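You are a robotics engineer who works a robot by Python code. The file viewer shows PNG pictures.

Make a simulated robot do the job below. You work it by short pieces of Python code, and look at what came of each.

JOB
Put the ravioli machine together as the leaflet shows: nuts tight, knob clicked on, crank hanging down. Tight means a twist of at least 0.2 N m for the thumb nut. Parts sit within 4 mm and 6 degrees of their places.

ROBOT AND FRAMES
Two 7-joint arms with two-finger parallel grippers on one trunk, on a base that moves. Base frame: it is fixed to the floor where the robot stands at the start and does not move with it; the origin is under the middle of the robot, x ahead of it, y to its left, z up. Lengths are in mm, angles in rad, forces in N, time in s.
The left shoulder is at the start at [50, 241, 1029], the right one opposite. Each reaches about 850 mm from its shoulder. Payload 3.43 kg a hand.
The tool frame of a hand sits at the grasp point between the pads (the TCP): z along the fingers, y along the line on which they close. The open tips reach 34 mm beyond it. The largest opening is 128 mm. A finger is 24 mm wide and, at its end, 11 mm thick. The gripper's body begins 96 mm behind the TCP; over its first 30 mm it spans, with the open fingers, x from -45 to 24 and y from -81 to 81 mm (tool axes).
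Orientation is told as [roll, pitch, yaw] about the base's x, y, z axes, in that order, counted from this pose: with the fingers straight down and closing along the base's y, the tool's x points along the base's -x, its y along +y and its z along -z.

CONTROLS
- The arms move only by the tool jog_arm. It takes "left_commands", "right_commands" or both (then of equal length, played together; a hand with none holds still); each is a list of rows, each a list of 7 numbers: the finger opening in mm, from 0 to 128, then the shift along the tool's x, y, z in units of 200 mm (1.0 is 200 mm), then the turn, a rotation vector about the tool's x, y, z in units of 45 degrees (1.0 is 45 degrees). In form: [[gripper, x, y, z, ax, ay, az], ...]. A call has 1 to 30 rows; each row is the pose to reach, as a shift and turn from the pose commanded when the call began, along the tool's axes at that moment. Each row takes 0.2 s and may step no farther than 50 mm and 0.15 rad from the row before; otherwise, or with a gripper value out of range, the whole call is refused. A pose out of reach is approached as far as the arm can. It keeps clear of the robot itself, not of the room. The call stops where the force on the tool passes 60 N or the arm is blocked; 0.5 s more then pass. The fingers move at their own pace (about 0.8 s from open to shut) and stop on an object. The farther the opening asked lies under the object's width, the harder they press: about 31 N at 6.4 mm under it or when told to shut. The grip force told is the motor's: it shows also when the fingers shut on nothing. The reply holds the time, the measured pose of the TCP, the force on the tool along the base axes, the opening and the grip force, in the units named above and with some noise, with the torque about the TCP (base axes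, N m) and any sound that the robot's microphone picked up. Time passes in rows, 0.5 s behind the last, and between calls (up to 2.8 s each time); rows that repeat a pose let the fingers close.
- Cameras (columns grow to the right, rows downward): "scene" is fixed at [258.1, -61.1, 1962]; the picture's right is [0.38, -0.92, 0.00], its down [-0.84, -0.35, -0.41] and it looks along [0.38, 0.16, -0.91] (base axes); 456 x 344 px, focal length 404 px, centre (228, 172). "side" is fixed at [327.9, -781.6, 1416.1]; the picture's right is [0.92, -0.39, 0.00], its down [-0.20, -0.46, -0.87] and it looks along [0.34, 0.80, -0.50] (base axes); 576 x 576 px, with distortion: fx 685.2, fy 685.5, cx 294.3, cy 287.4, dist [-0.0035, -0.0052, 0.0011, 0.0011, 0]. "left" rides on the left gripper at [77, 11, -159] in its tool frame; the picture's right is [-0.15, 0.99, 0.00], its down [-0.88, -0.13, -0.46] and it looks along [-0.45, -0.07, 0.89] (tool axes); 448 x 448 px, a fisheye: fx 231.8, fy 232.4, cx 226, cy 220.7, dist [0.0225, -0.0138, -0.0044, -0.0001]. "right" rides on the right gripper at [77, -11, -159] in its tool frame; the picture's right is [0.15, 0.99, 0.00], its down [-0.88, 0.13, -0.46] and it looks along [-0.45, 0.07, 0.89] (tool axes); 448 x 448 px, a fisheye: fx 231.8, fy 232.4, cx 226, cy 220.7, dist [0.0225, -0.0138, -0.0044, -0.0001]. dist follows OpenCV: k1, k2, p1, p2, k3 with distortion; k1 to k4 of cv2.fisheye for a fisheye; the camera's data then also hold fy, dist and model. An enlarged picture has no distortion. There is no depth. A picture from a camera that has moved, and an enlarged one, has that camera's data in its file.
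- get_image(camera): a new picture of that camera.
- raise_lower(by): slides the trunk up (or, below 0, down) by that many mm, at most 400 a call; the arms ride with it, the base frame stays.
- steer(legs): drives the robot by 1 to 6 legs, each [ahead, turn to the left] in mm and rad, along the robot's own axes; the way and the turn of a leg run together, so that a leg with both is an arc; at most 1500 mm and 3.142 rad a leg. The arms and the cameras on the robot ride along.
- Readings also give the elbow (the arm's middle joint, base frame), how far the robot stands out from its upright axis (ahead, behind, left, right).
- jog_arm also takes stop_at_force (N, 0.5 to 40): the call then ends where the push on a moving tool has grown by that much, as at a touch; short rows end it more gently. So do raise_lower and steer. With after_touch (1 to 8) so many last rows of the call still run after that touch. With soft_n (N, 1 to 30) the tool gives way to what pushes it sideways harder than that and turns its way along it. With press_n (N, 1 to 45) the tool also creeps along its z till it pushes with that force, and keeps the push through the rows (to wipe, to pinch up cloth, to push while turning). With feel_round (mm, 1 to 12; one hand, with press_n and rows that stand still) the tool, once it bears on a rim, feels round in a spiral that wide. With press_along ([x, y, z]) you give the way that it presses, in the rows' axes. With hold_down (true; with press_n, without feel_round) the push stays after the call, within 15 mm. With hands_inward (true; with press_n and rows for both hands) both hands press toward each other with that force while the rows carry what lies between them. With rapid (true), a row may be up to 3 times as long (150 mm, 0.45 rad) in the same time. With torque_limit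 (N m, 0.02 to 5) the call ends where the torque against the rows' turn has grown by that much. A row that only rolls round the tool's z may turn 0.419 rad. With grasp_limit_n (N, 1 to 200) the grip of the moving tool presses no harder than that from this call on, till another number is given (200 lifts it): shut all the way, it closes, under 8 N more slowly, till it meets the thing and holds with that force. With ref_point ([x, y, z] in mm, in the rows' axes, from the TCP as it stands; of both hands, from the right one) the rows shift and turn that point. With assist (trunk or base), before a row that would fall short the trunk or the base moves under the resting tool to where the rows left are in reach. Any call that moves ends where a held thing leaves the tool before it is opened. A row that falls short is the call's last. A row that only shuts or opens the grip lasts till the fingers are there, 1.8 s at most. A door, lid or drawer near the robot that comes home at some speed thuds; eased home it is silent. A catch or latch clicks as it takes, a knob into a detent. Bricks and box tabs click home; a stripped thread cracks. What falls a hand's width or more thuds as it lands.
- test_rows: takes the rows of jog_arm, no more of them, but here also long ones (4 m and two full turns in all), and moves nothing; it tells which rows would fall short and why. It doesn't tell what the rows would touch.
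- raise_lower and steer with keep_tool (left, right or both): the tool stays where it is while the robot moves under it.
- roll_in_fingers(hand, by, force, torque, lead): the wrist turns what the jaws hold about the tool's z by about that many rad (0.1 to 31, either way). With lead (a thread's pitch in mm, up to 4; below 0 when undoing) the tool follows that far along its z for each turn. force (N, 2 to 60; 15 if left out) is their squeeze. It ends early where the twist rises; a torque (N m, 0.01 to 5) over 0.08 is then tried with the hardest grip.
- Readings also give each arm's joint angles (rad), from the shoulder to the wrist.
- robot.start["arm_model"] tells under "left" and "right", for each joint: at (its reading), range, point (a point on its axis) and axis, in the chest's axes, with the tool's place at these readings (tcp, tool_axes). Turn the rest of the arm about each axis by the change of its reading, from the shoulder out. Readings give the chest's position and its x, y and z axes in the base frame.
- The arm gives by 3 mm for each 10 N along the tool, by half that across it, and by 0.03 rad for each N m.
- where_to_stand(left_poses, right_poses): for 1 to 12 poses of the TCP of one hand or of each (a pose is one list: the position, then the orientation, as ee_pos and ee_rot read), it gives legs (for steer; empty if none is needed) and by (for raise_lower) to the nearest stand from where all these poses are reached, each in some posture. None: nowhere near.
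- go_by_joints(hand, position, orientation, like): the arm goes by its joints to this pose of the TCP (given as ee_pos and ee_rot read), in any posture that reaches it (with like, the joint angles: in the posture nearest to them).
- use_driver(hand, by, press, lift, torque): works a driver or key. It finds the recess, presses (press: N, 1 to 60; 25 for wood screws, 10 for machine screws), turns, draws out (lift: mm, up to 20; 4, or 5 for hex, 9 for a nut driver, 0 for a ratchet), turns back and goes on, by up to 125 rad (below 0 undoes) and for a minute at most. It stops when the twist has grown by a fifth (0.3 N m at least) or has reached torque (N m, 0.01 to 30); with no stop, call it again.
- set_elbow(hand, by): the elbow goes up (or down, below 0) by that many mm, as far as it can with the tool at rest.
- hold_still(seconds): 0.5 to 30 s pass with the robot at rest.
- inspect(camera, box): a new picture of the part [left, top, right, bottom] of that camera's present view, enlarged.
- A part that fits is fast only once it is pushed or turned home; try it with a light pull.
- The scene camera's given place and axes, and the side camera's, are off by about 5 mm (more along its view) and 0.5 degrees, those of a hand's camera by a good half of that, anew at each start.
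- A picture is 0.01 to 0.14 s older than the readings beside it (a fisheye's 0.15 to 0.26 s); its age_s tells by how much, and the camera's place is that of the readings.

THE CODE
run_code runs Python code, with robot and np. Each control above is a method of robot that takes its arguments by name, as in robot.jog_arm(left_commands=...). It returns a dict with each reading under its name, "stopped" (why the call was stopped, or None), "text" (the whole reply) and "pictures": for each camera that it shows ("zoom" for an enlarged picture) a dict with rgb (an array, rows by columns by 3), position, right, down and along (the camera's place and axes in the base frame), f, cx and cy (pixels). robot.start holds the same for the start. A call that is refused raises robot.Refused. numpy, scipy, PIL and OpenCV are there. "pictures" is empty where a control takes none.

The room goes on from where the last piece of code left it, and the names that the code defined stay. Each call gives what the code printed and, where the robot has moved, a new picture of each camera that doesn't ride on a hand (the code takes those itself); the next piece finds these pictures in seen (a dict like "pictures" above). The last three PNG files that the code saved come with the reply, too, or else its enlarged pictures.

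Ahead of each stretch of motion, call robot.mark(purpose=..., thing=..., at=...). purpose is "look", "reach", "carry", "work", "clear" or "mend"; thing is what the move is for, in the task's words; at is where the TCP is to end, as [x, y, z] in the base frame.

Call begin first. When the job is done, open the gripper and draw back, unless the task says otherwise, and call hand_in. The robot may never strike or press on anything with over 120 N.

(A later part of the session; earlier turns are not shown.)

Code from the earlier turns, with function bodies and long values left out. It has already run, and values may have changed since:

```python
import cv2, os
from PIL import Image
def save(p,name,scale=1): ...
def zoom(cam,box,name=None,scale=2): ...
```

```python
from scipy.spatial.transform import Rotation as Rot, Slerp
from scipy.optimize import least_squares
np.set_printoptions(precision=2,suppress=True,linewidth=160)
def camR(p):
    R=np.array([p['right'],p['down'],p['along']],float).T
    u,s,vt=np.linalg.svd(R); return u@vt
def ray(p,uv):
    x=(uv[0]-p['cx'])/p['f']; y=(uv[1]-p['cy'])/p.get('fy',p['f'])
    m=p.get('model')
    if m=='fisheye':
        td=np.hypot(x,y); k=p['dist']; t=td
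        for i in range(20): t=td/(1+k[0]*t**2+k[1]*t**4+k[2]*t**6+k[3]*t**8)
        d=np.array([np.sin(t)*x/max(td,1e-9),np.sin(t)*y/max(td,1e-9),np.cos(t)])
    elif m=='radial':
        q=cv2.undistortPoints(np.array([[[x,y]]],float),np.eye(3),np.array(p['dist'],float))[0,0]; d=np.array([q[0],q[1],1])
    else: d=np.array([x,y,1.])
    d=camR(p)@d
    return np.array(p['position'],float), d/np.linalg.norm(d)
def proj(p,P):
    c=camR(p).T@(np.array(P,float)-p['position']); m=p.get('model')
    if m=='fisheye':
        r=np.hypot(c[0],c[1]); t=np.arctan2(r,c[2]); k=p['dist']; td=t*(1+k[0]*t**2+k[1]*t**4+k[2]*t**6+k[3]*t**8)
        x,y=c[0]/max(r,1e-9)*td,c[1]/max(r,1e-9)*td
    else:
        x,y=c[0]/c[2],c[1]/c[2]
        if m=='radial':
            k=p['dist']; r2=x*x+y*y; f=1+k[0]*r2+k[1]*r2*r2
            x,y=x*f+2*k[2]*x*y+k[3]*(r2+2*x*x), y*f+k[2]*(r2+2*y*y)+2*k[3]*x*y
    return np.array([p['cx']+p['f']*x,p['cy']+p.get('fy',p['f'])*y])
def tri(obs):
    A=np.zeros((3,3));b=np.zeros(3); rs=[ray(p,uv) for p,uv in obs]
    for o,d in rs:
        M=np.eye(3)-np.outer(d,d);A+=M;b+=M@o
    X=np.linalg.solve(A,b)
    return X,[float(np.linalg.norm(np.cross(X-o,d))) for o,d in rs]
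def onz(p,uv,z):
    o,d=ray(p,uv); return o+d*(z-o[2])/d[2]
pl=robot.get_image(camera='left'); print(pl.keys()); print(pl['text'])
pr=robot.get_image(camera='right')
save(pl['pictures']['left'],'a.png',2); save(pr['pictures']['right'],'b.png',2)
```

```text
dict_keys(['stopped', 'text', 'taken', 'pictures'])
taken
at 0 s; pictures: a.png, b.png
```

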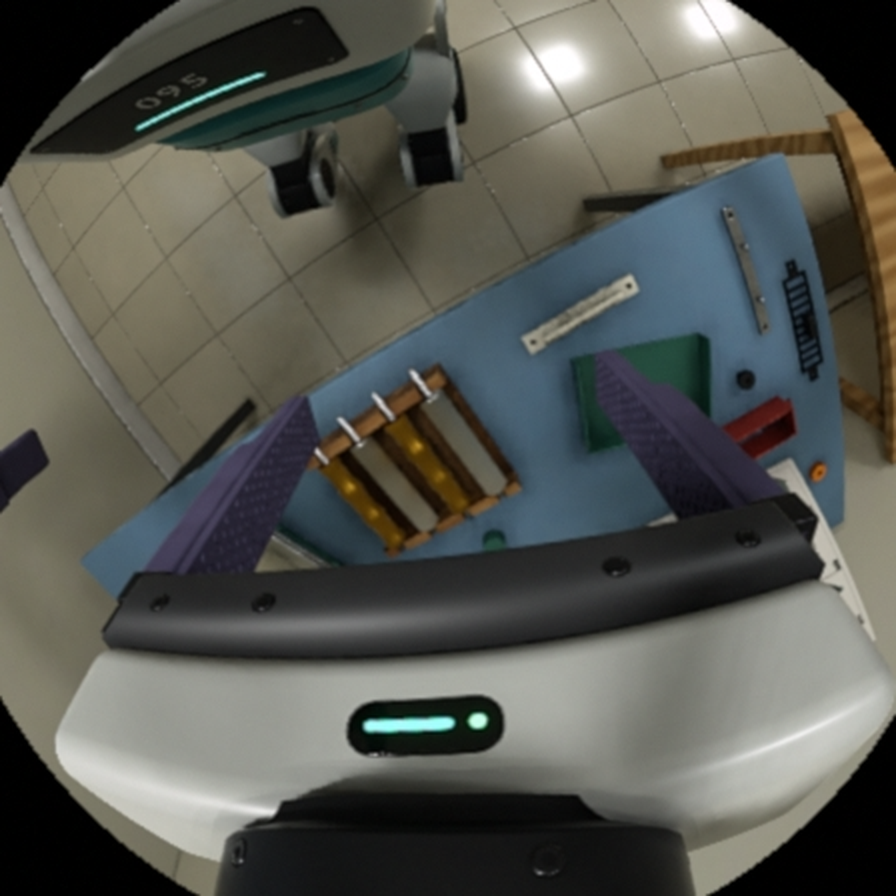

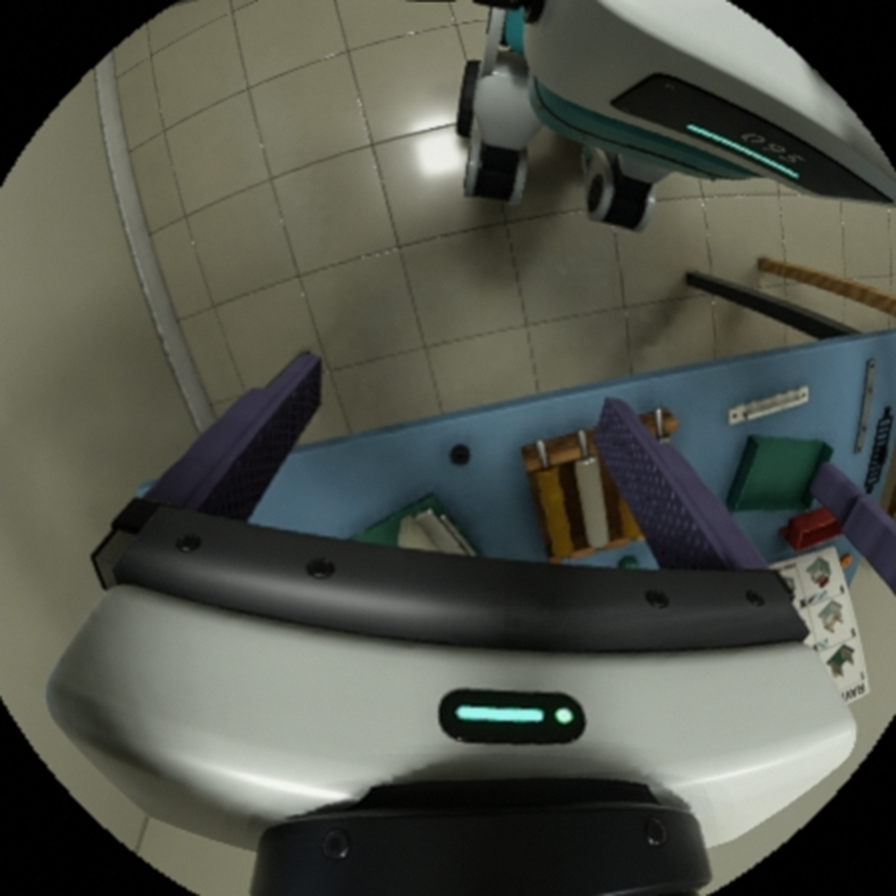

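```python
A=zoom('scene',[272,155,402,253]); B=zoom('side',[290,300,550,560])
pts={'FLstud':((490,640),(207,276)),'BLstud':((291,213),(389,20)),'BRstud':((746,63),(922,145)),'FRstud':((964,468),(808,441)),'peg':((924,236),(966,313)),
'baseFL':((298,832),(22,598)),'baseFR':((994,582),(920,890)),'pinRB':((703,249),(804,360)),'pinRF':((798,432),(749,501)),
'wallLFbotOut':((400,770),(161,622)),'wallRFbotIn':((840,612),(718,803)),'boxtopFR':((998,311),(1002,421)),'boxtopBR':((916,163),(1039,305))}
for k,(a,b) in pts.items():
    X,e=tri([(A,np.array(a)/2.5),(B,np.array(b)/2)]); print(k,X,np.round(e,1))
C=zoom('scene',[205,95,355,208])
pts={'gear1':((348,605),(181,91)),'gear2':((384,446),(343,34)),'nut':((682,328),(706,91)),'barhole':((660,446),(597,161)),'scrh1':((811,334),(849,180)),'scrh2':((800,88),(1040,55))}
for k,(a,b) in pts.items():
    X,e=tri([(C,np.array(a)/2.5),(B,np.array(b)/2)]); print(k,X,np.round(e,1))
```

```text
FLstud [ 636.56 -189.78  928.57] [0.7 0.7]
BLstud [747.69 -91.05 927.24] [1.1 1.1]
BRstud [ 855.91 -211.12  925.8 ] [1.6 1.6]
FRstud [ 746.07 -309.14  926.08] [0.7 0.7]
peg [ 818.73 -279.39  923.89] [0.9 0.9]
baseFL [ 593.1  -165.21  809.22] [0.4 0.4]
baseFR [ 765.9  -356.81  806.31] [0.3 0.3]
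pinRB [ 815.08 -223.78  869.63] [0.9 0.9]
pinRF [ 764.02 -269.64  869.7 ] [0.8 0.8]
wallLFbotOut [ 625.99 -190.    808.88] [0.5 0.5]
wallRFbotIn [ 734.9  -310.98  807.13] [0. 0.]
boxtopFR [ 808.31 -309.75  912.97] [0.9 0.9]
boxtopBR [ 849.52 -273.33  912.94] [1.6 1.6]
gear1 [756.16  67.55 805.04] [1.8 1.8]
gear2 [830.85  80.04 804.46] [2.1 2.1]
nut [928.28 -18.19 811.91] [1.9 1.9]
barhole [877.13 -27.33 800.45] [1.6 1.6]
scrh1 [955.42 -70.13 797.65] [2.2 2.2]
scrh2 [1075.32  -27.49  795.96] [2.9 2.9]
at 0 s; pictures: 018_zoom.png, 019_zoom.png, 020_zoom.png
```

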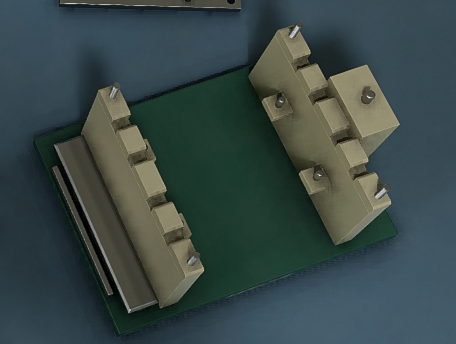

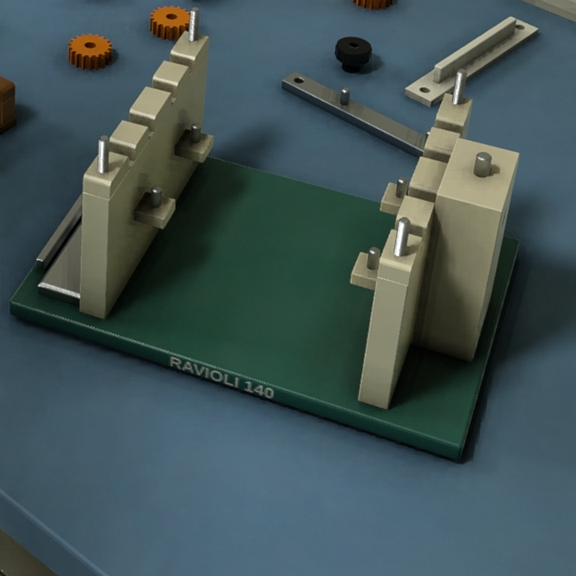

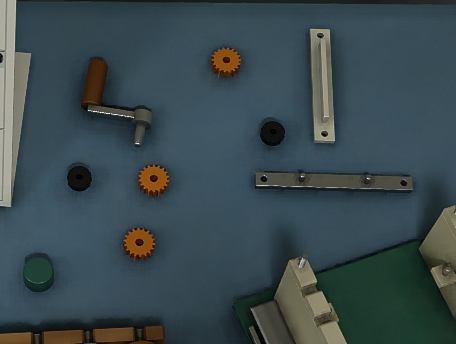

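```python
S0=robot.start['pictures']['scene']; D0=robot.start['pictures']['side']
for k,uv,z in [('tableNL',(22,283),795),('tableNR',(455,287),795),('tableFL',(57,94),795),('tableFR',(430,96),795),('gearfar',(67,134),805),('gear3',(279,115),805),('nutA',(231,153),812),('nutB',(290,268),812),('nutC',(87,199),812),('knob',(217,184),815),('crank',(245,131),805),('hopper',(96,174),815),('guard',(48,205),805),('bar2',(63,242),802),('cover',(130,205),797),('r1',(201,232),830),('r4',(254,232),830),('leafBL',(80,151),795),('leafBR',(209,163),795)]:
    print(k,onz(S0,uv,z))
def ortho(p,z,x0,x1,y0,y1,res,ang=0.,org=(0,0)):
    # picture: up = +u (direction ang), left = +v
    us=np.arange(x1,x0,-res); vs=np.arange(y1,y0,-res)
    U,V=np.meshgrid(us,vs,indexing='ij')
    X=org[0]+U*np.cos(ang)-V*np.sin(ang); Y=org[1]+U*np.sin(ang)+V*np.cos(ang)
    P=np.stack([X,Y,np.full_like(X,z)],-1)-p['position']
    c=P@camR(p)
    if p.get('model')=='fisheye':
        r=np.hypot(c[...,0],c[...,1]); t=np.arctan2(r,c[...,2]); k=p['dist']; td=t*(1+k[0]*t**2+k[1]*t**4+k[2]*t**6+k[3]*t**8)
        x=c[...,0]/r*td;y=c[...,1]/r*td
    else: x=c[...,0]/c[...,2];y=c[...,1]/c[...,2]
    return cv2.remap(p['rgb'],(p['cx']+p['f']*x).astype(np.float32),(p['cy']+p.get('fy',p['f'])*y).astype(np.float32),cv2.INTER_CUBIC)
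im=ortho(S0,797,-100,1300,-800,900,1.5).copy()
for x in range(0,1300,100):
    r=int((1300-x)/1.5); cv2.line(im,(0,r),(im.shape[1],r),(255,255,0),1); cv2.putText(im,str(x),(2,r-2),0,0.5,(255,255,0))
for y in range(-700,900,100):
    c=int((900-y)/1.5); cv2.line(im,(c,0),(c,im.shape[0]),(255,255,0),1); cv2.putText(im,str(y),(c+2,12),0,0.5,(255,255,0))
save(im,'a.png')
```

```text
tableNL [199.57 543.58 795.  ]
tableNR [ 657.06 -585.68  795.  ]
tableFL [784.84 799.33 795.  ]
tableFR [1272.47 -395.47  795.  ]
gearfar [658.3  676.41 805.  ]
gear3 [993.46  59.55 805.  ]
nutA [796.85 152.47 812.  ]
nutB [ 525.31 -139.39  812.  ]
nutC [485.35 495.86 812.  ]
knob [680.5  151.04 815.  ]
crank [892.58 142.09 805.  ]
hopper [567.17 511.13 815.  ]
guard [424.62 598.34 805.  ]
bar2 [344.41 496.63 802.  ]
cover [521.73 372.04 797.  ]
r1 [520.   131.95 830.  ]
r4 [578.57  -8.98 830.  ]
leafBL [623.7  610.26 795.  ]
leafBR [744.75 206.95 795.  ]
at 0 s; pictures: a.png
```

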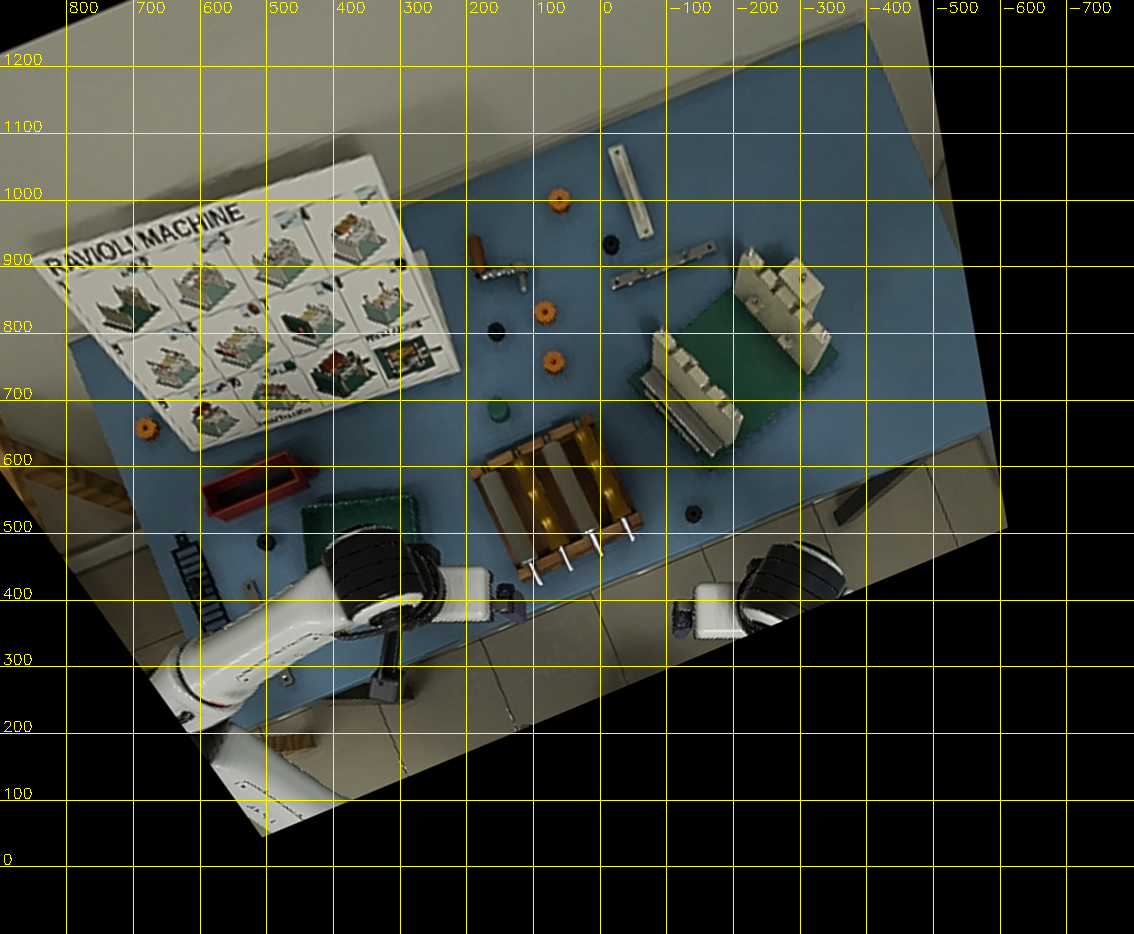

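```python
for i in range(4):
    p=robot.get_image(camera='left')['pictures']['left']; print(p['position'],np.array(p['along'])*1000,p['age_s'])
L1=zoom('left',[60,0,260,200],'a.png',2); R1=zoom('right',[215,0,415,200],'b.png',2)
print({a:b for a,b in L1.items() if a!='rgb'},L1['rgb'].shape)
print({a:b for a,b in R1.items() if a!='rgb'})
```

```text
[ 268.1  149.9 1302. ] [ 449.6  -65.6 -890.8] 0.179
[ 268.1  149.9 1302. ] [ 449.6  -65.6 -890.8] 0.179
[ 268.1  149.9 1302. ] [ 449.6  -65.6 -890.8] 0.179
[ 268.1  149.9 1302. ] [ 449.6  -65.6 -890.8] 0.179
{'position': array([ 268.1,  149.9, 1302. ]), 'right': array([0.14, 0.99, 0.  ]), 'down': array([ 0.88, -0.13,  0.45]), 'along': array([ 0.45, -0.07, -0.89]), 'f': 189.8, 'cx': 406.8, 'cy': 406.8, 'age_s': 0.179} (448, 448, 3)
{'position': array([ 250.6, -189.4, 1317.4]), 'right': array([-0.15,  0.99,  0.  ]), 'down': array([0.88, 0.13, 0.46]), 'along': array([ 0.45,  0.07, -0.89]), 'f': 202.4, 'cx': 13.8, 'cy': 433.8, 'age_s': 0.19}
at 0 s; pictures: a.png, b.png
```

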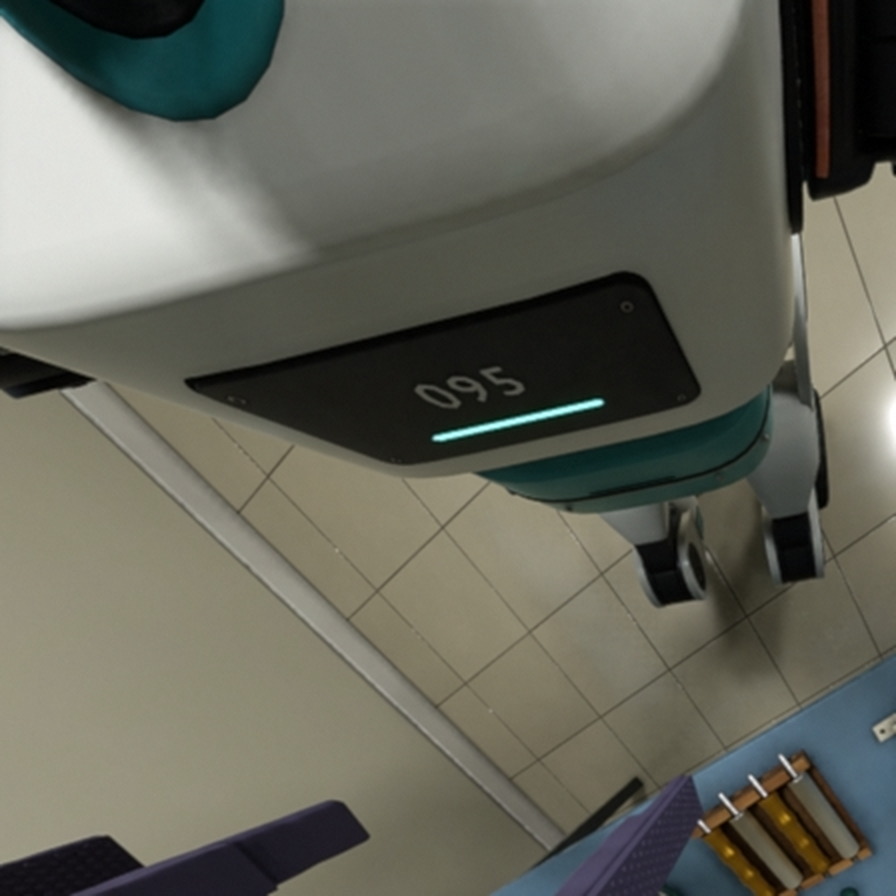

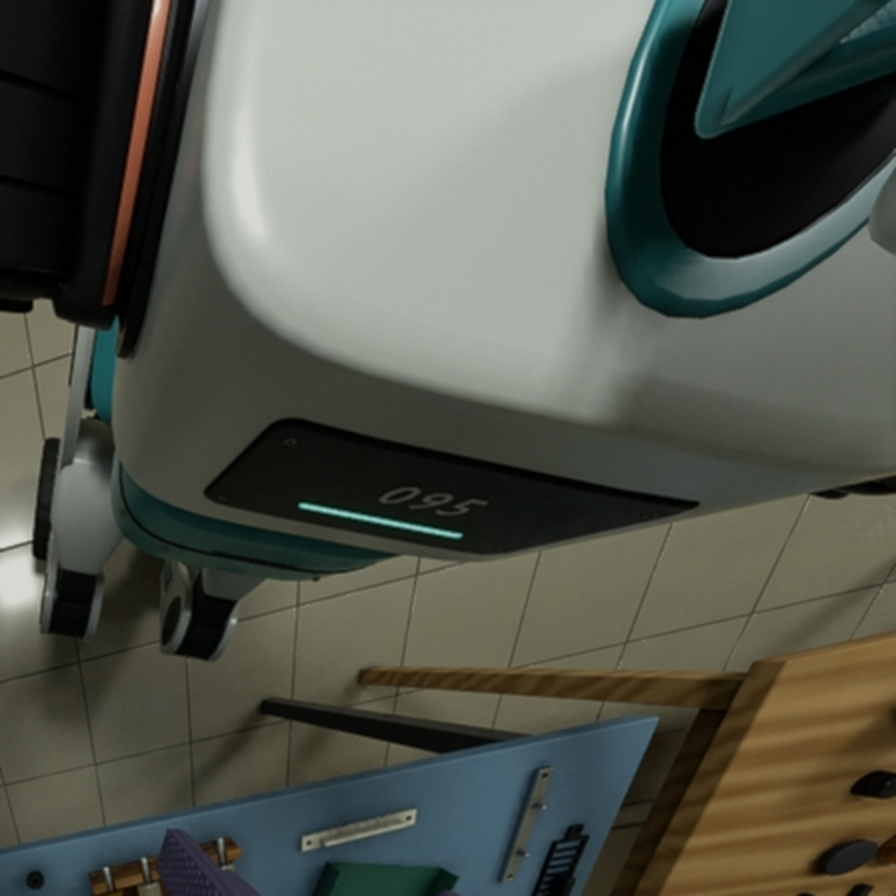

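```python
for k,a,b in [('barL',(601,402),(461,535)),('barR',(436,438),(301,506)),('screwTR',(236,399),(290,441)),('screwBR',(396,460),(222,499)),('wheelR',(680,602),(68,635)),('wheelL',(800,579),(192,657))]:
    print(k,*tri([(L1,np.array(a)/2),(R1,np.array(b)/2)]))
print('leg',onz(R1,(263/2,706/2),0),'wood leg',onz(R1,(361/2,677/2),0),'legR',onz(L1,(640/2,781/2),0))
print('wood corner',tri([(R1,(755/2,661/2)),(pl['pictures']['left'],(833/2,118/2))]))
def pose6(P,rpy): return list(map(float,P))+list(map(float,rpy))
for P in [(1015,-49,815),(746,-200,880),(658,676,810),(993,60,810),(350,300,810)]:
    for h in ['left','right']:
        r=robot.where_to_stand(**{h+'_poses':[pose6(P,(0,0,0.35))]}); print(P,h,r['text'])
```

```text
barL [ 148.5    51.72 1018.84] [0.5155348207958763, 0.5155348207958701]
barR [ 148.85  -45.79 1017.29] [0.9679110458109982, 0.9679110458109694]
screwTR [ 147.34  -86.86 1072.12] [0.6534256331573707, 0.6534256331574546]
screwBR [ 147.55  -86.5  1001.32] [0.7857097236354819, 0.7857097236354751]
wheelR [ 195.36 -117.29  407.89] [0.3523592695025732, 0.35235926950258073]
wheelL [194.19 133.54 411.49] [2.3167576695131697, 2.3167576695131453]
leg [267.46 536.7    0.  ] wood leg [149.46 790.04   0.  ] legR [ 698.99 -559.99    0.  ]
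wood corner (array([111.44, 739.63, 732.7 ]), [2.624367221965327, 2.6243672219653185])
(1015, -49, 815) left legs: [[0.0, -0.644], [375.0, 0.0], [0.0, -0.403]]
by: 0.0
(1015, -49, 815) right legs: [[0.0, -0.644], [375.0, 0.0], [0.0, 2.215]]
by: -100.0
(746, -200, 880) left legs: [[0.0, -0.644], [375.0, 0.0], [0.0, 0.644]]
by: 0.0
(746, -200, 880) right legs: [[0.0, -0.321], [237.2, 0.0], [0.0, 0.321]]
by: 0.0
(658, 676, 810) left legs: [[0.0, 1.25], [237.2, 0.0], [0.0, -1.773]]
by: 0.0
(658, 676, 810) right legs: [[0.0, 1.25], [237.2, 0.0], [0.0, 0.321]]
by: 0.0
(993, 60, 810) left legs: [[0.0, -0.644], [375.0, 0.0], [0.0, -0.403]]
by: 0.0
(993, 60, 810) right legs: [[0.0, -0.321], [237.2, 0.0], [0.0, 1.892]]
by: 0.0
(350, 300, 810) left legs: []
by: 0.0
(350, 300, 810) right legs: [[0.0, 1.107], [167.7, 0.0], [0.0, -1.107]]
by: 0.0
at 0 s; pictures: scene, side
```

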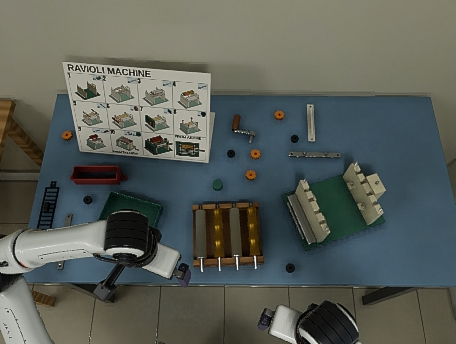

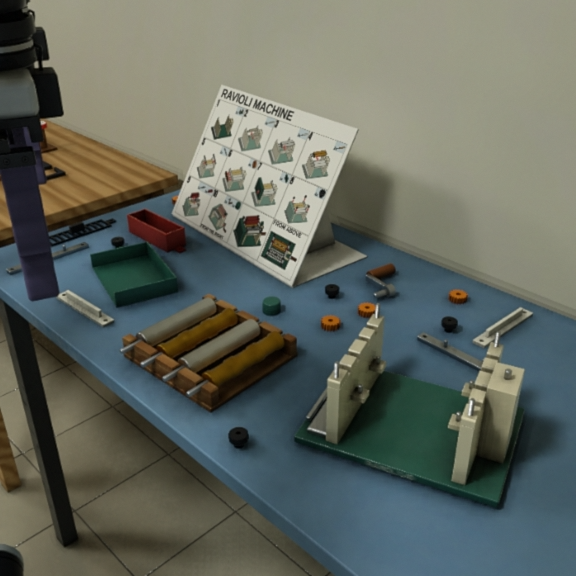

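```python
CAM={'scene':S0,'side':D0}
def zoomat(cam,P,half=None,ref=None):
    ref=ref or (CAM[cam] if cam in CAM else robot.get_image(camera=cam)['pictures'][cam])
    uv=proj(ref,P); H,W=ref['rgb'].shape[:2]
    hw=half or W/12; hh=hw*H/W
    u=min(max(uv[0],hw),W-hw); v=min(max(uv[1],hh),H-hh)
    l=int(round(u-hw)); t=int(round(v-hh))
    return zoom(cam,[l,t,l+int(round(2*hw)),t+int(round(2*hh))])
def grid(p,name,scale=2,step=50):
    im=cv2.resize(p['rgb'],None,fx=scale,fy=scale,interpolation=cv2.INTER_CUBIC)
    Image.fromarray(im).save(name)
Z1=zoomat('scene',(690,-140,890)); grid(Z1,'a.png',2.5)
Z2=zoomat('scene',(805,-262,890)); grid(Z2,'b.png',2.5)
Z3=zoomat('side',(660,-165,880)); grid(Z3,'c.png',2)
for z in (Z1,Z2,Z3): print(z['f'],z['cx'],z['cy'])
```

```text
2422.2 -282.0 -41.0
2422.2 -600.0 79.0
4110.8 -4.1 -254.9
at 0 s; pictures: a.png, b.png, c.png
```

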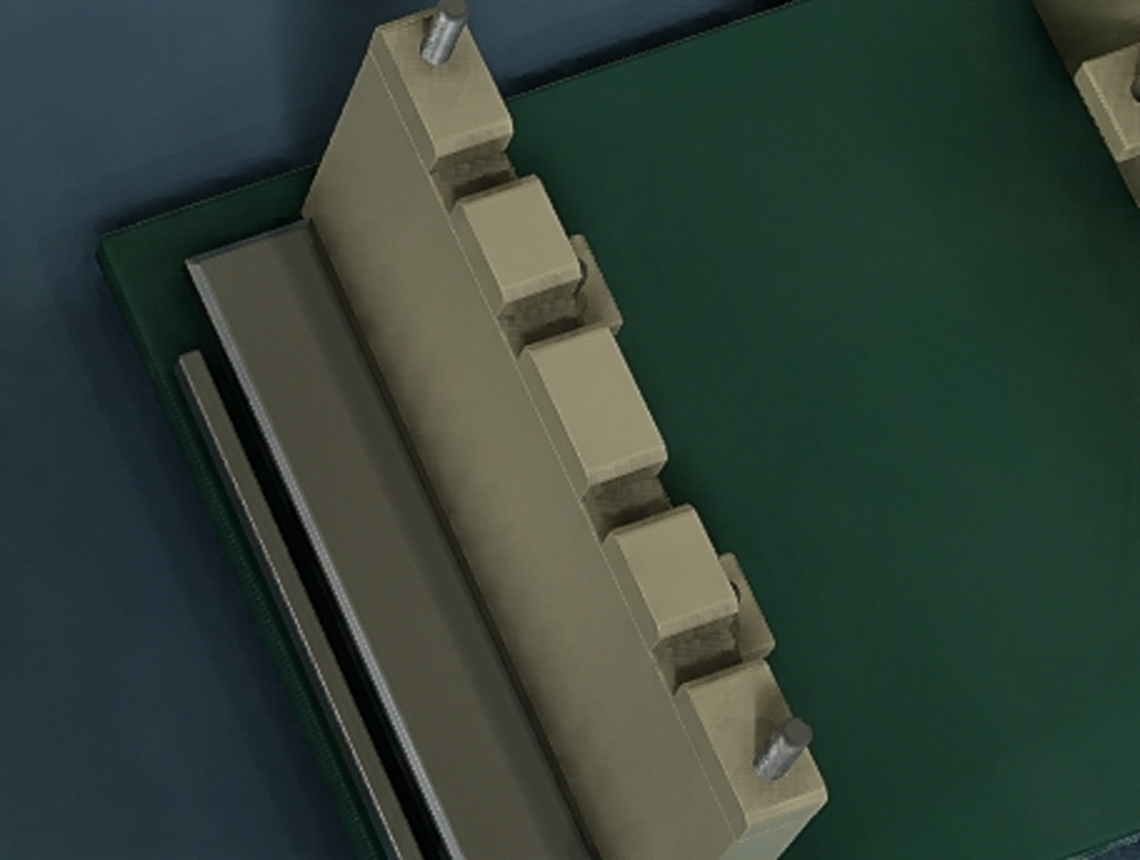

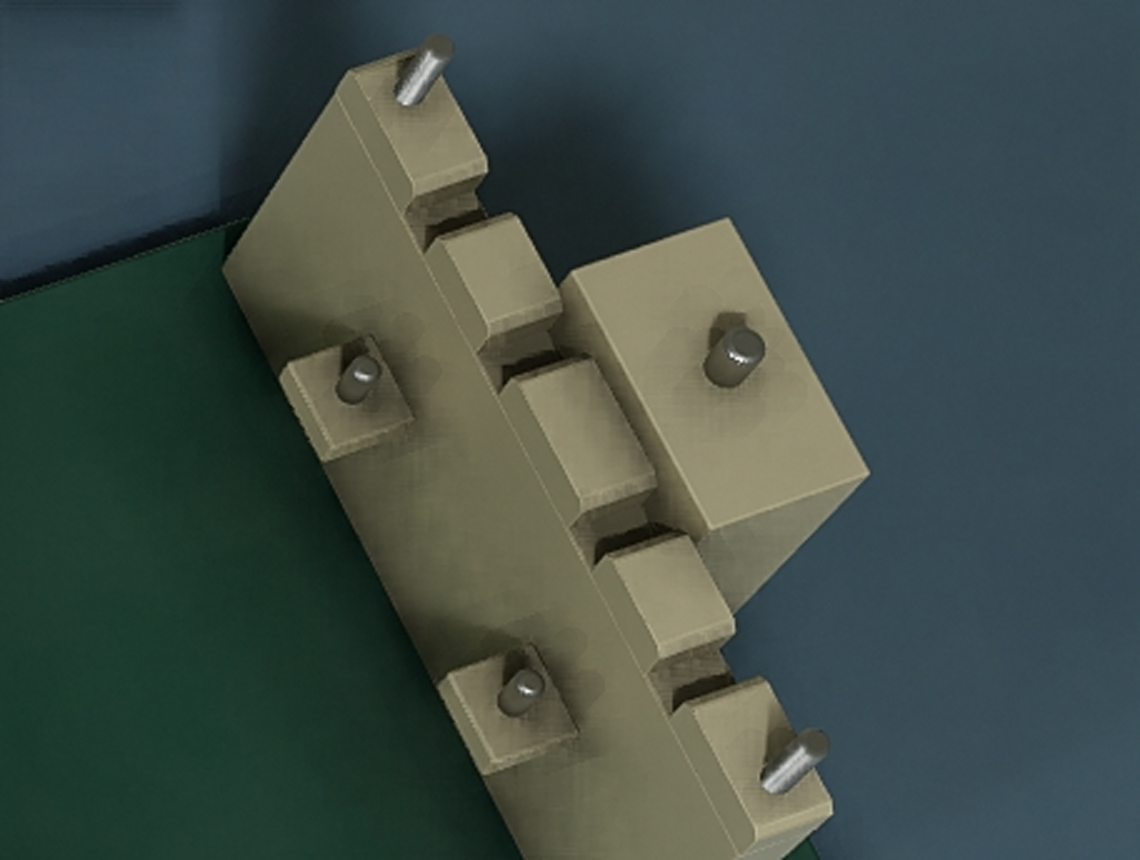

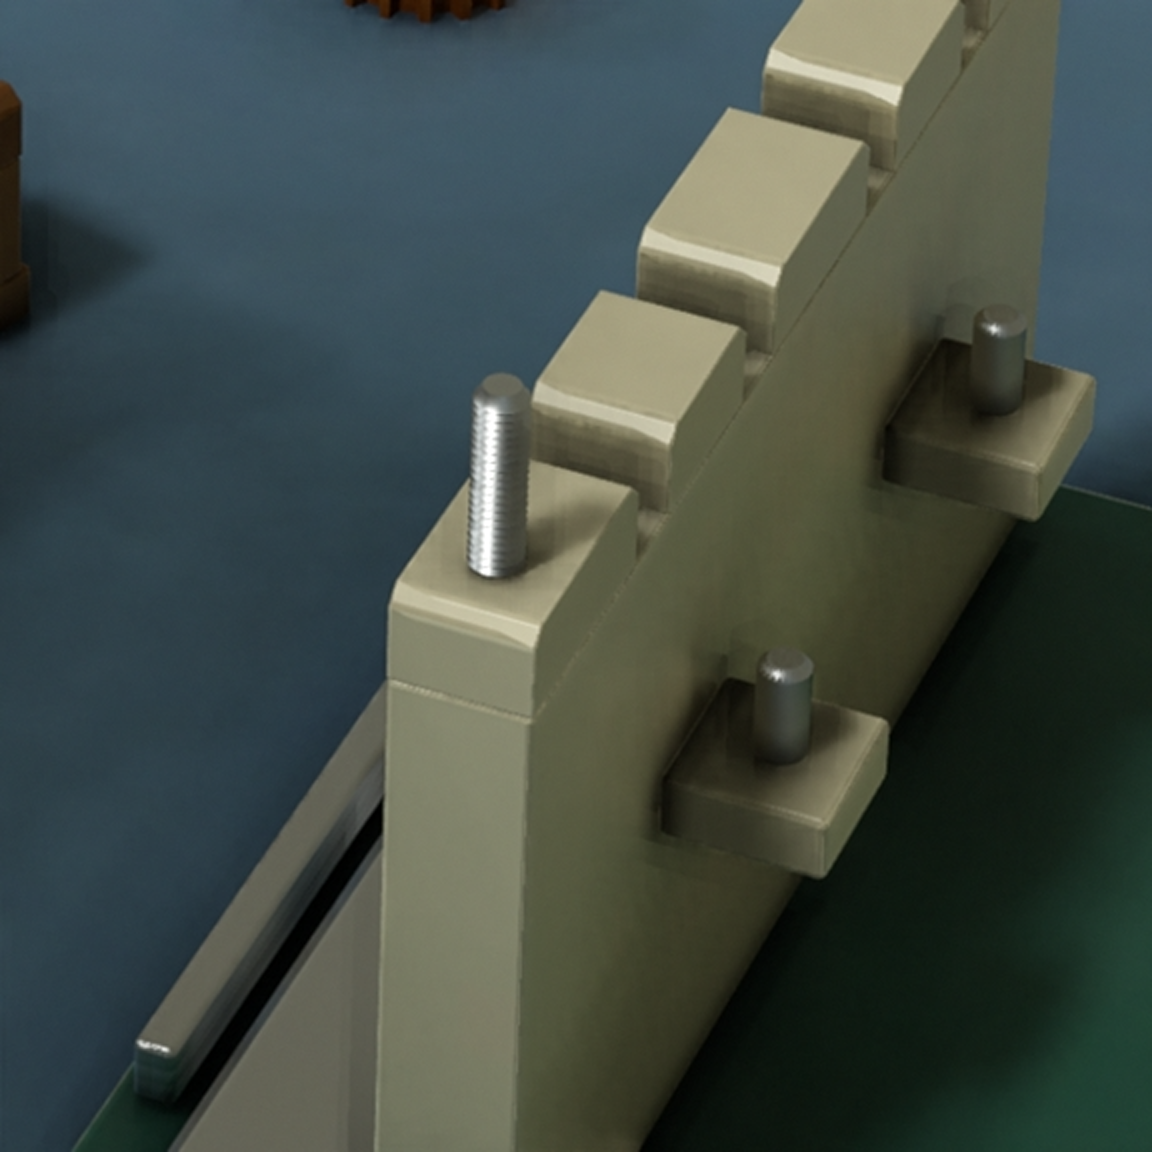

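```python
Z4=zoomat('side',(765,-290,885)); grid(Z4,'a.png',2)
Z5=zoomat('side',(835,-235,895)); grid(Z5,'b.png',2)
Z6=zoomat('side',(745,-60,880)); grid(Z6,'c.png',2)
```

```text
at 0 s; pictures: a.png, b.png, c.png
```

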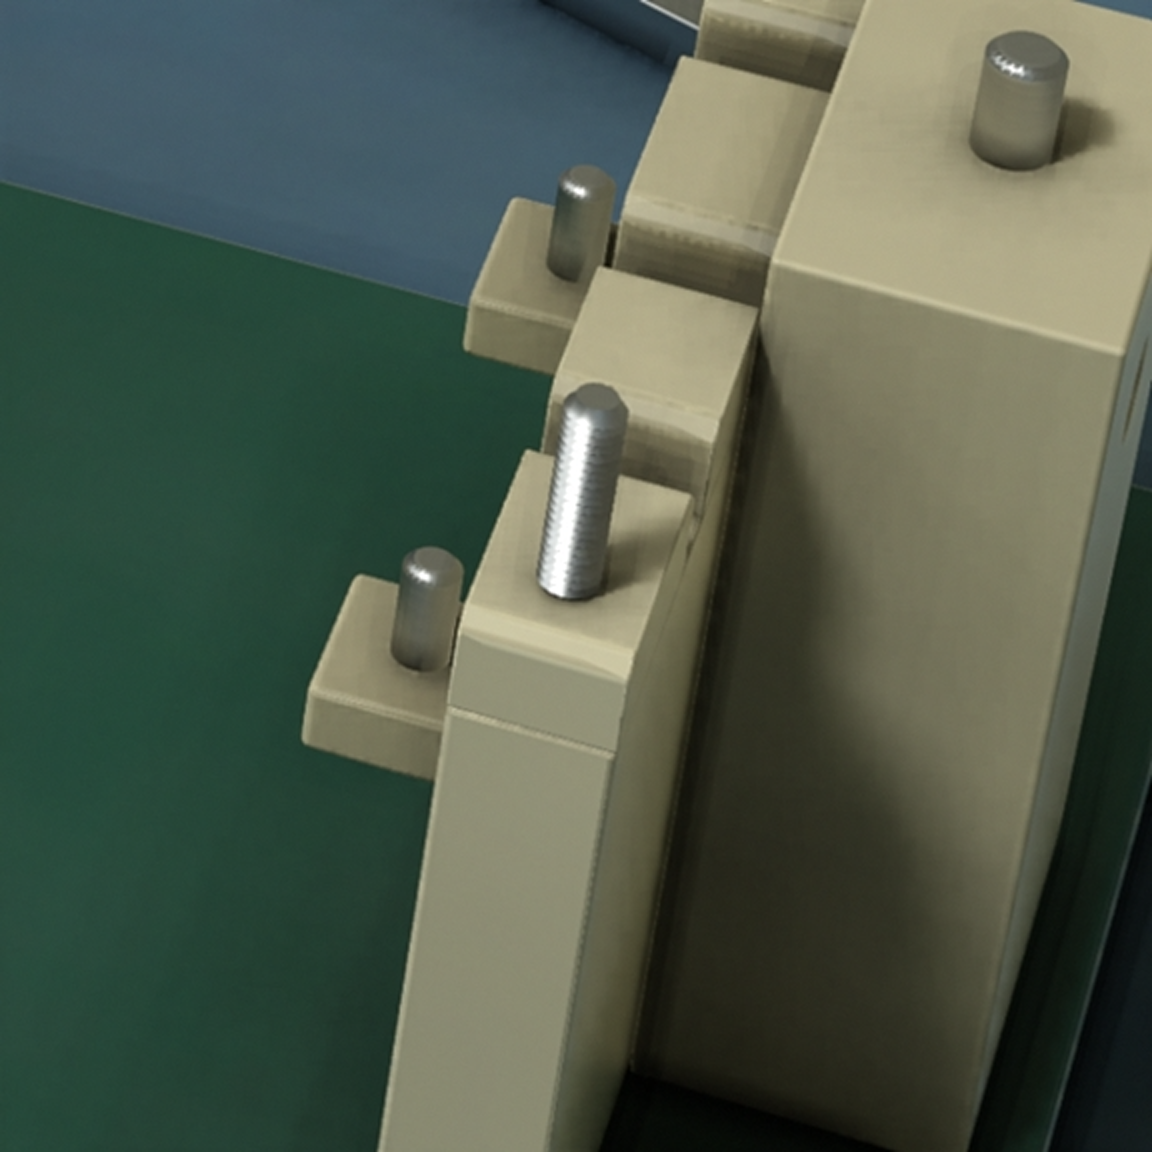

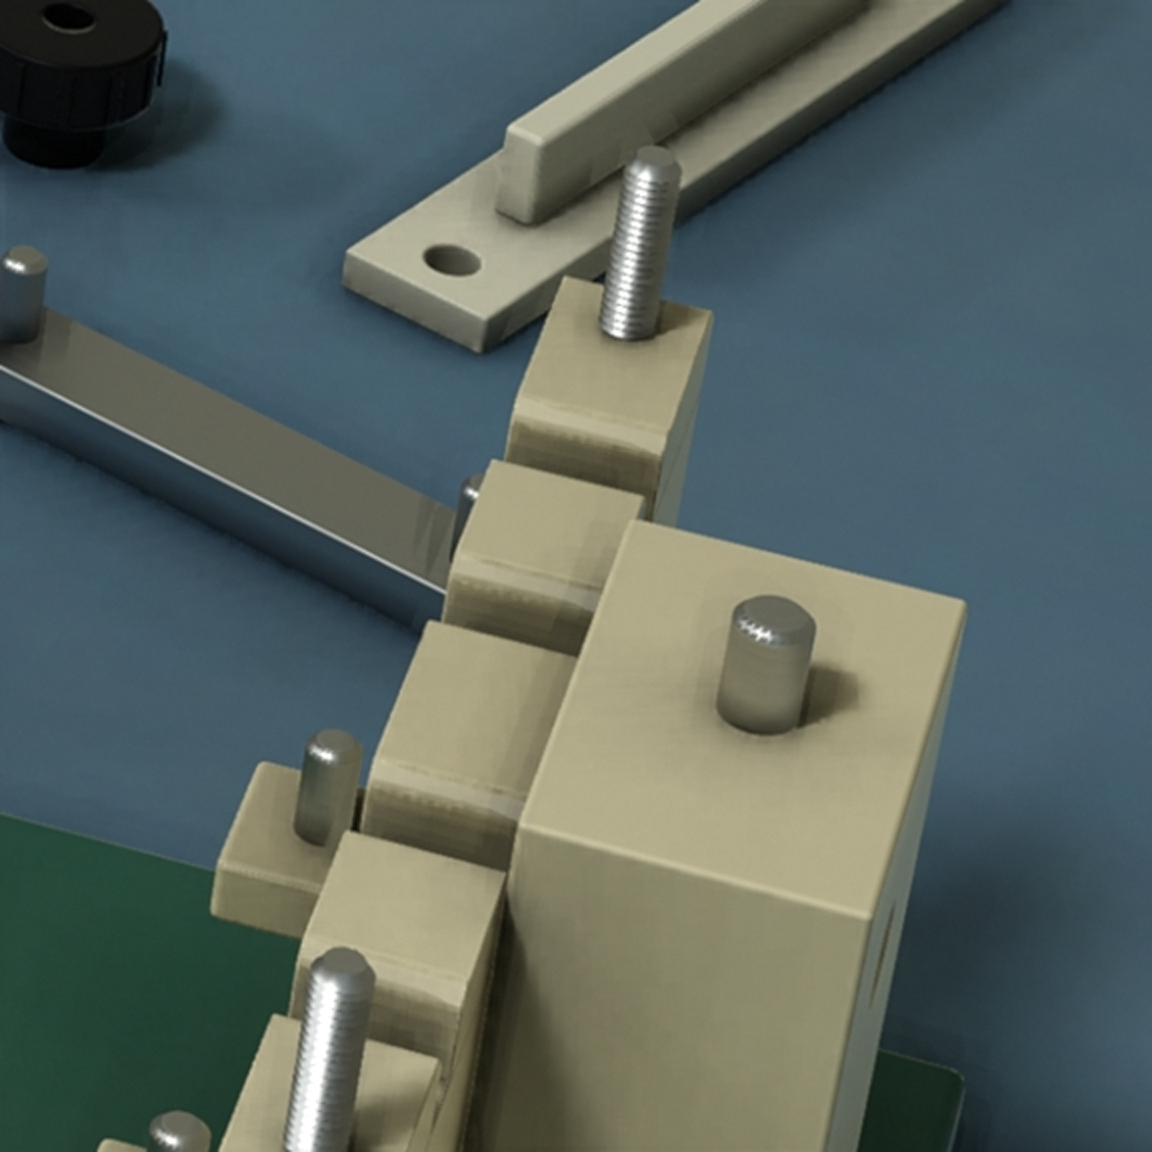

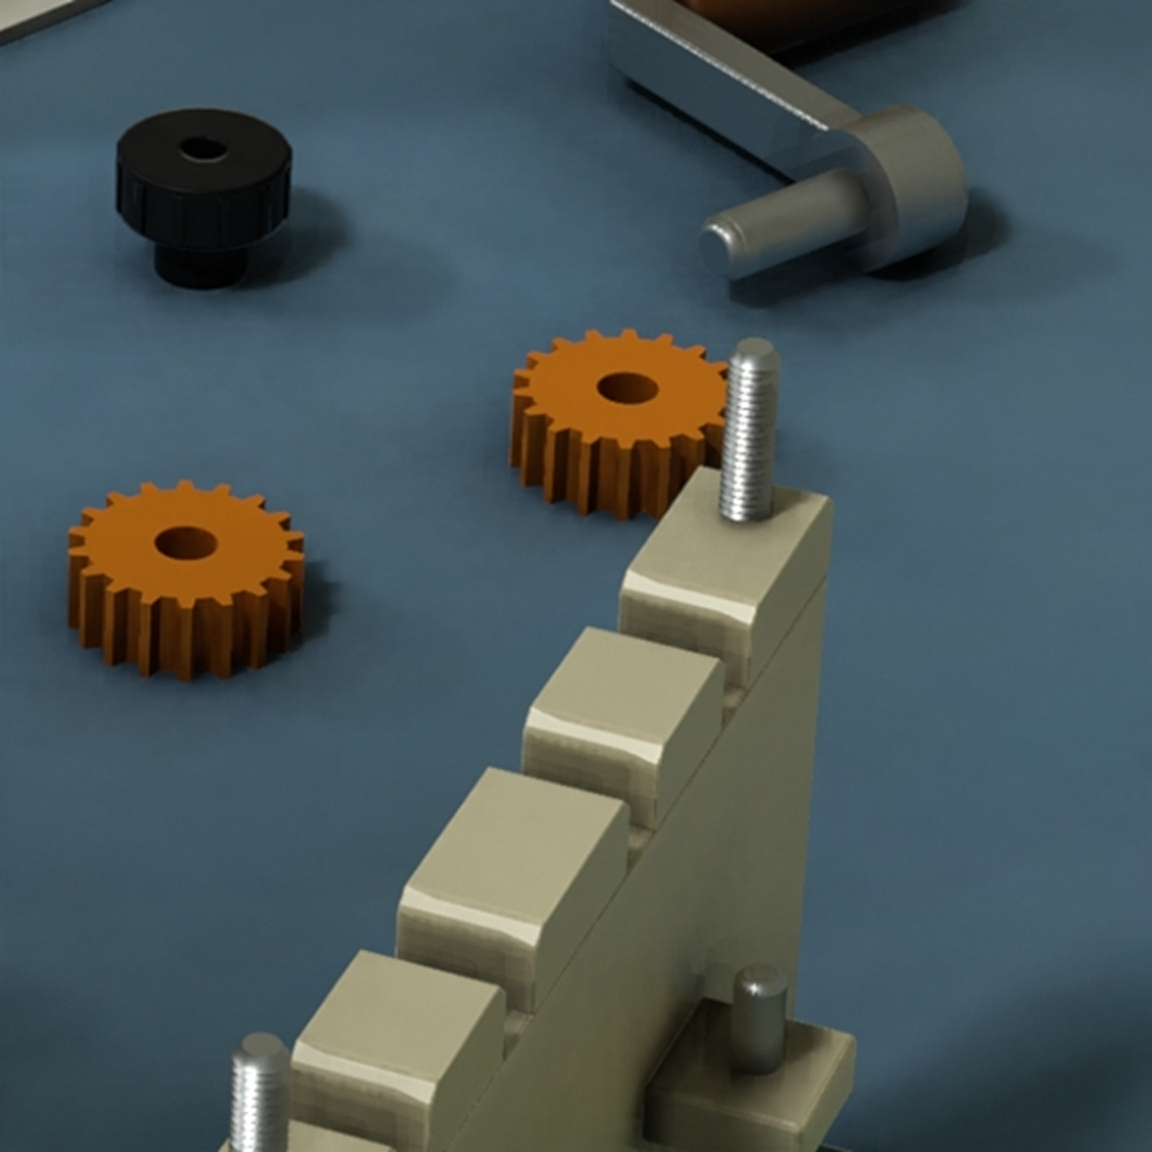

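```python
Z7=zoomat('side',(470,40,825)); grid(Z7,'a.png',2)
Z8=zoomat('side',(370,290,800)); grid(Z8,'b.png',2)
Z9=zoomat('side',(480,350,810),half=55); grid(Z9,'c.png',2)
```

```text
at 0 s; pictures: a.png, b.png, c.png
```

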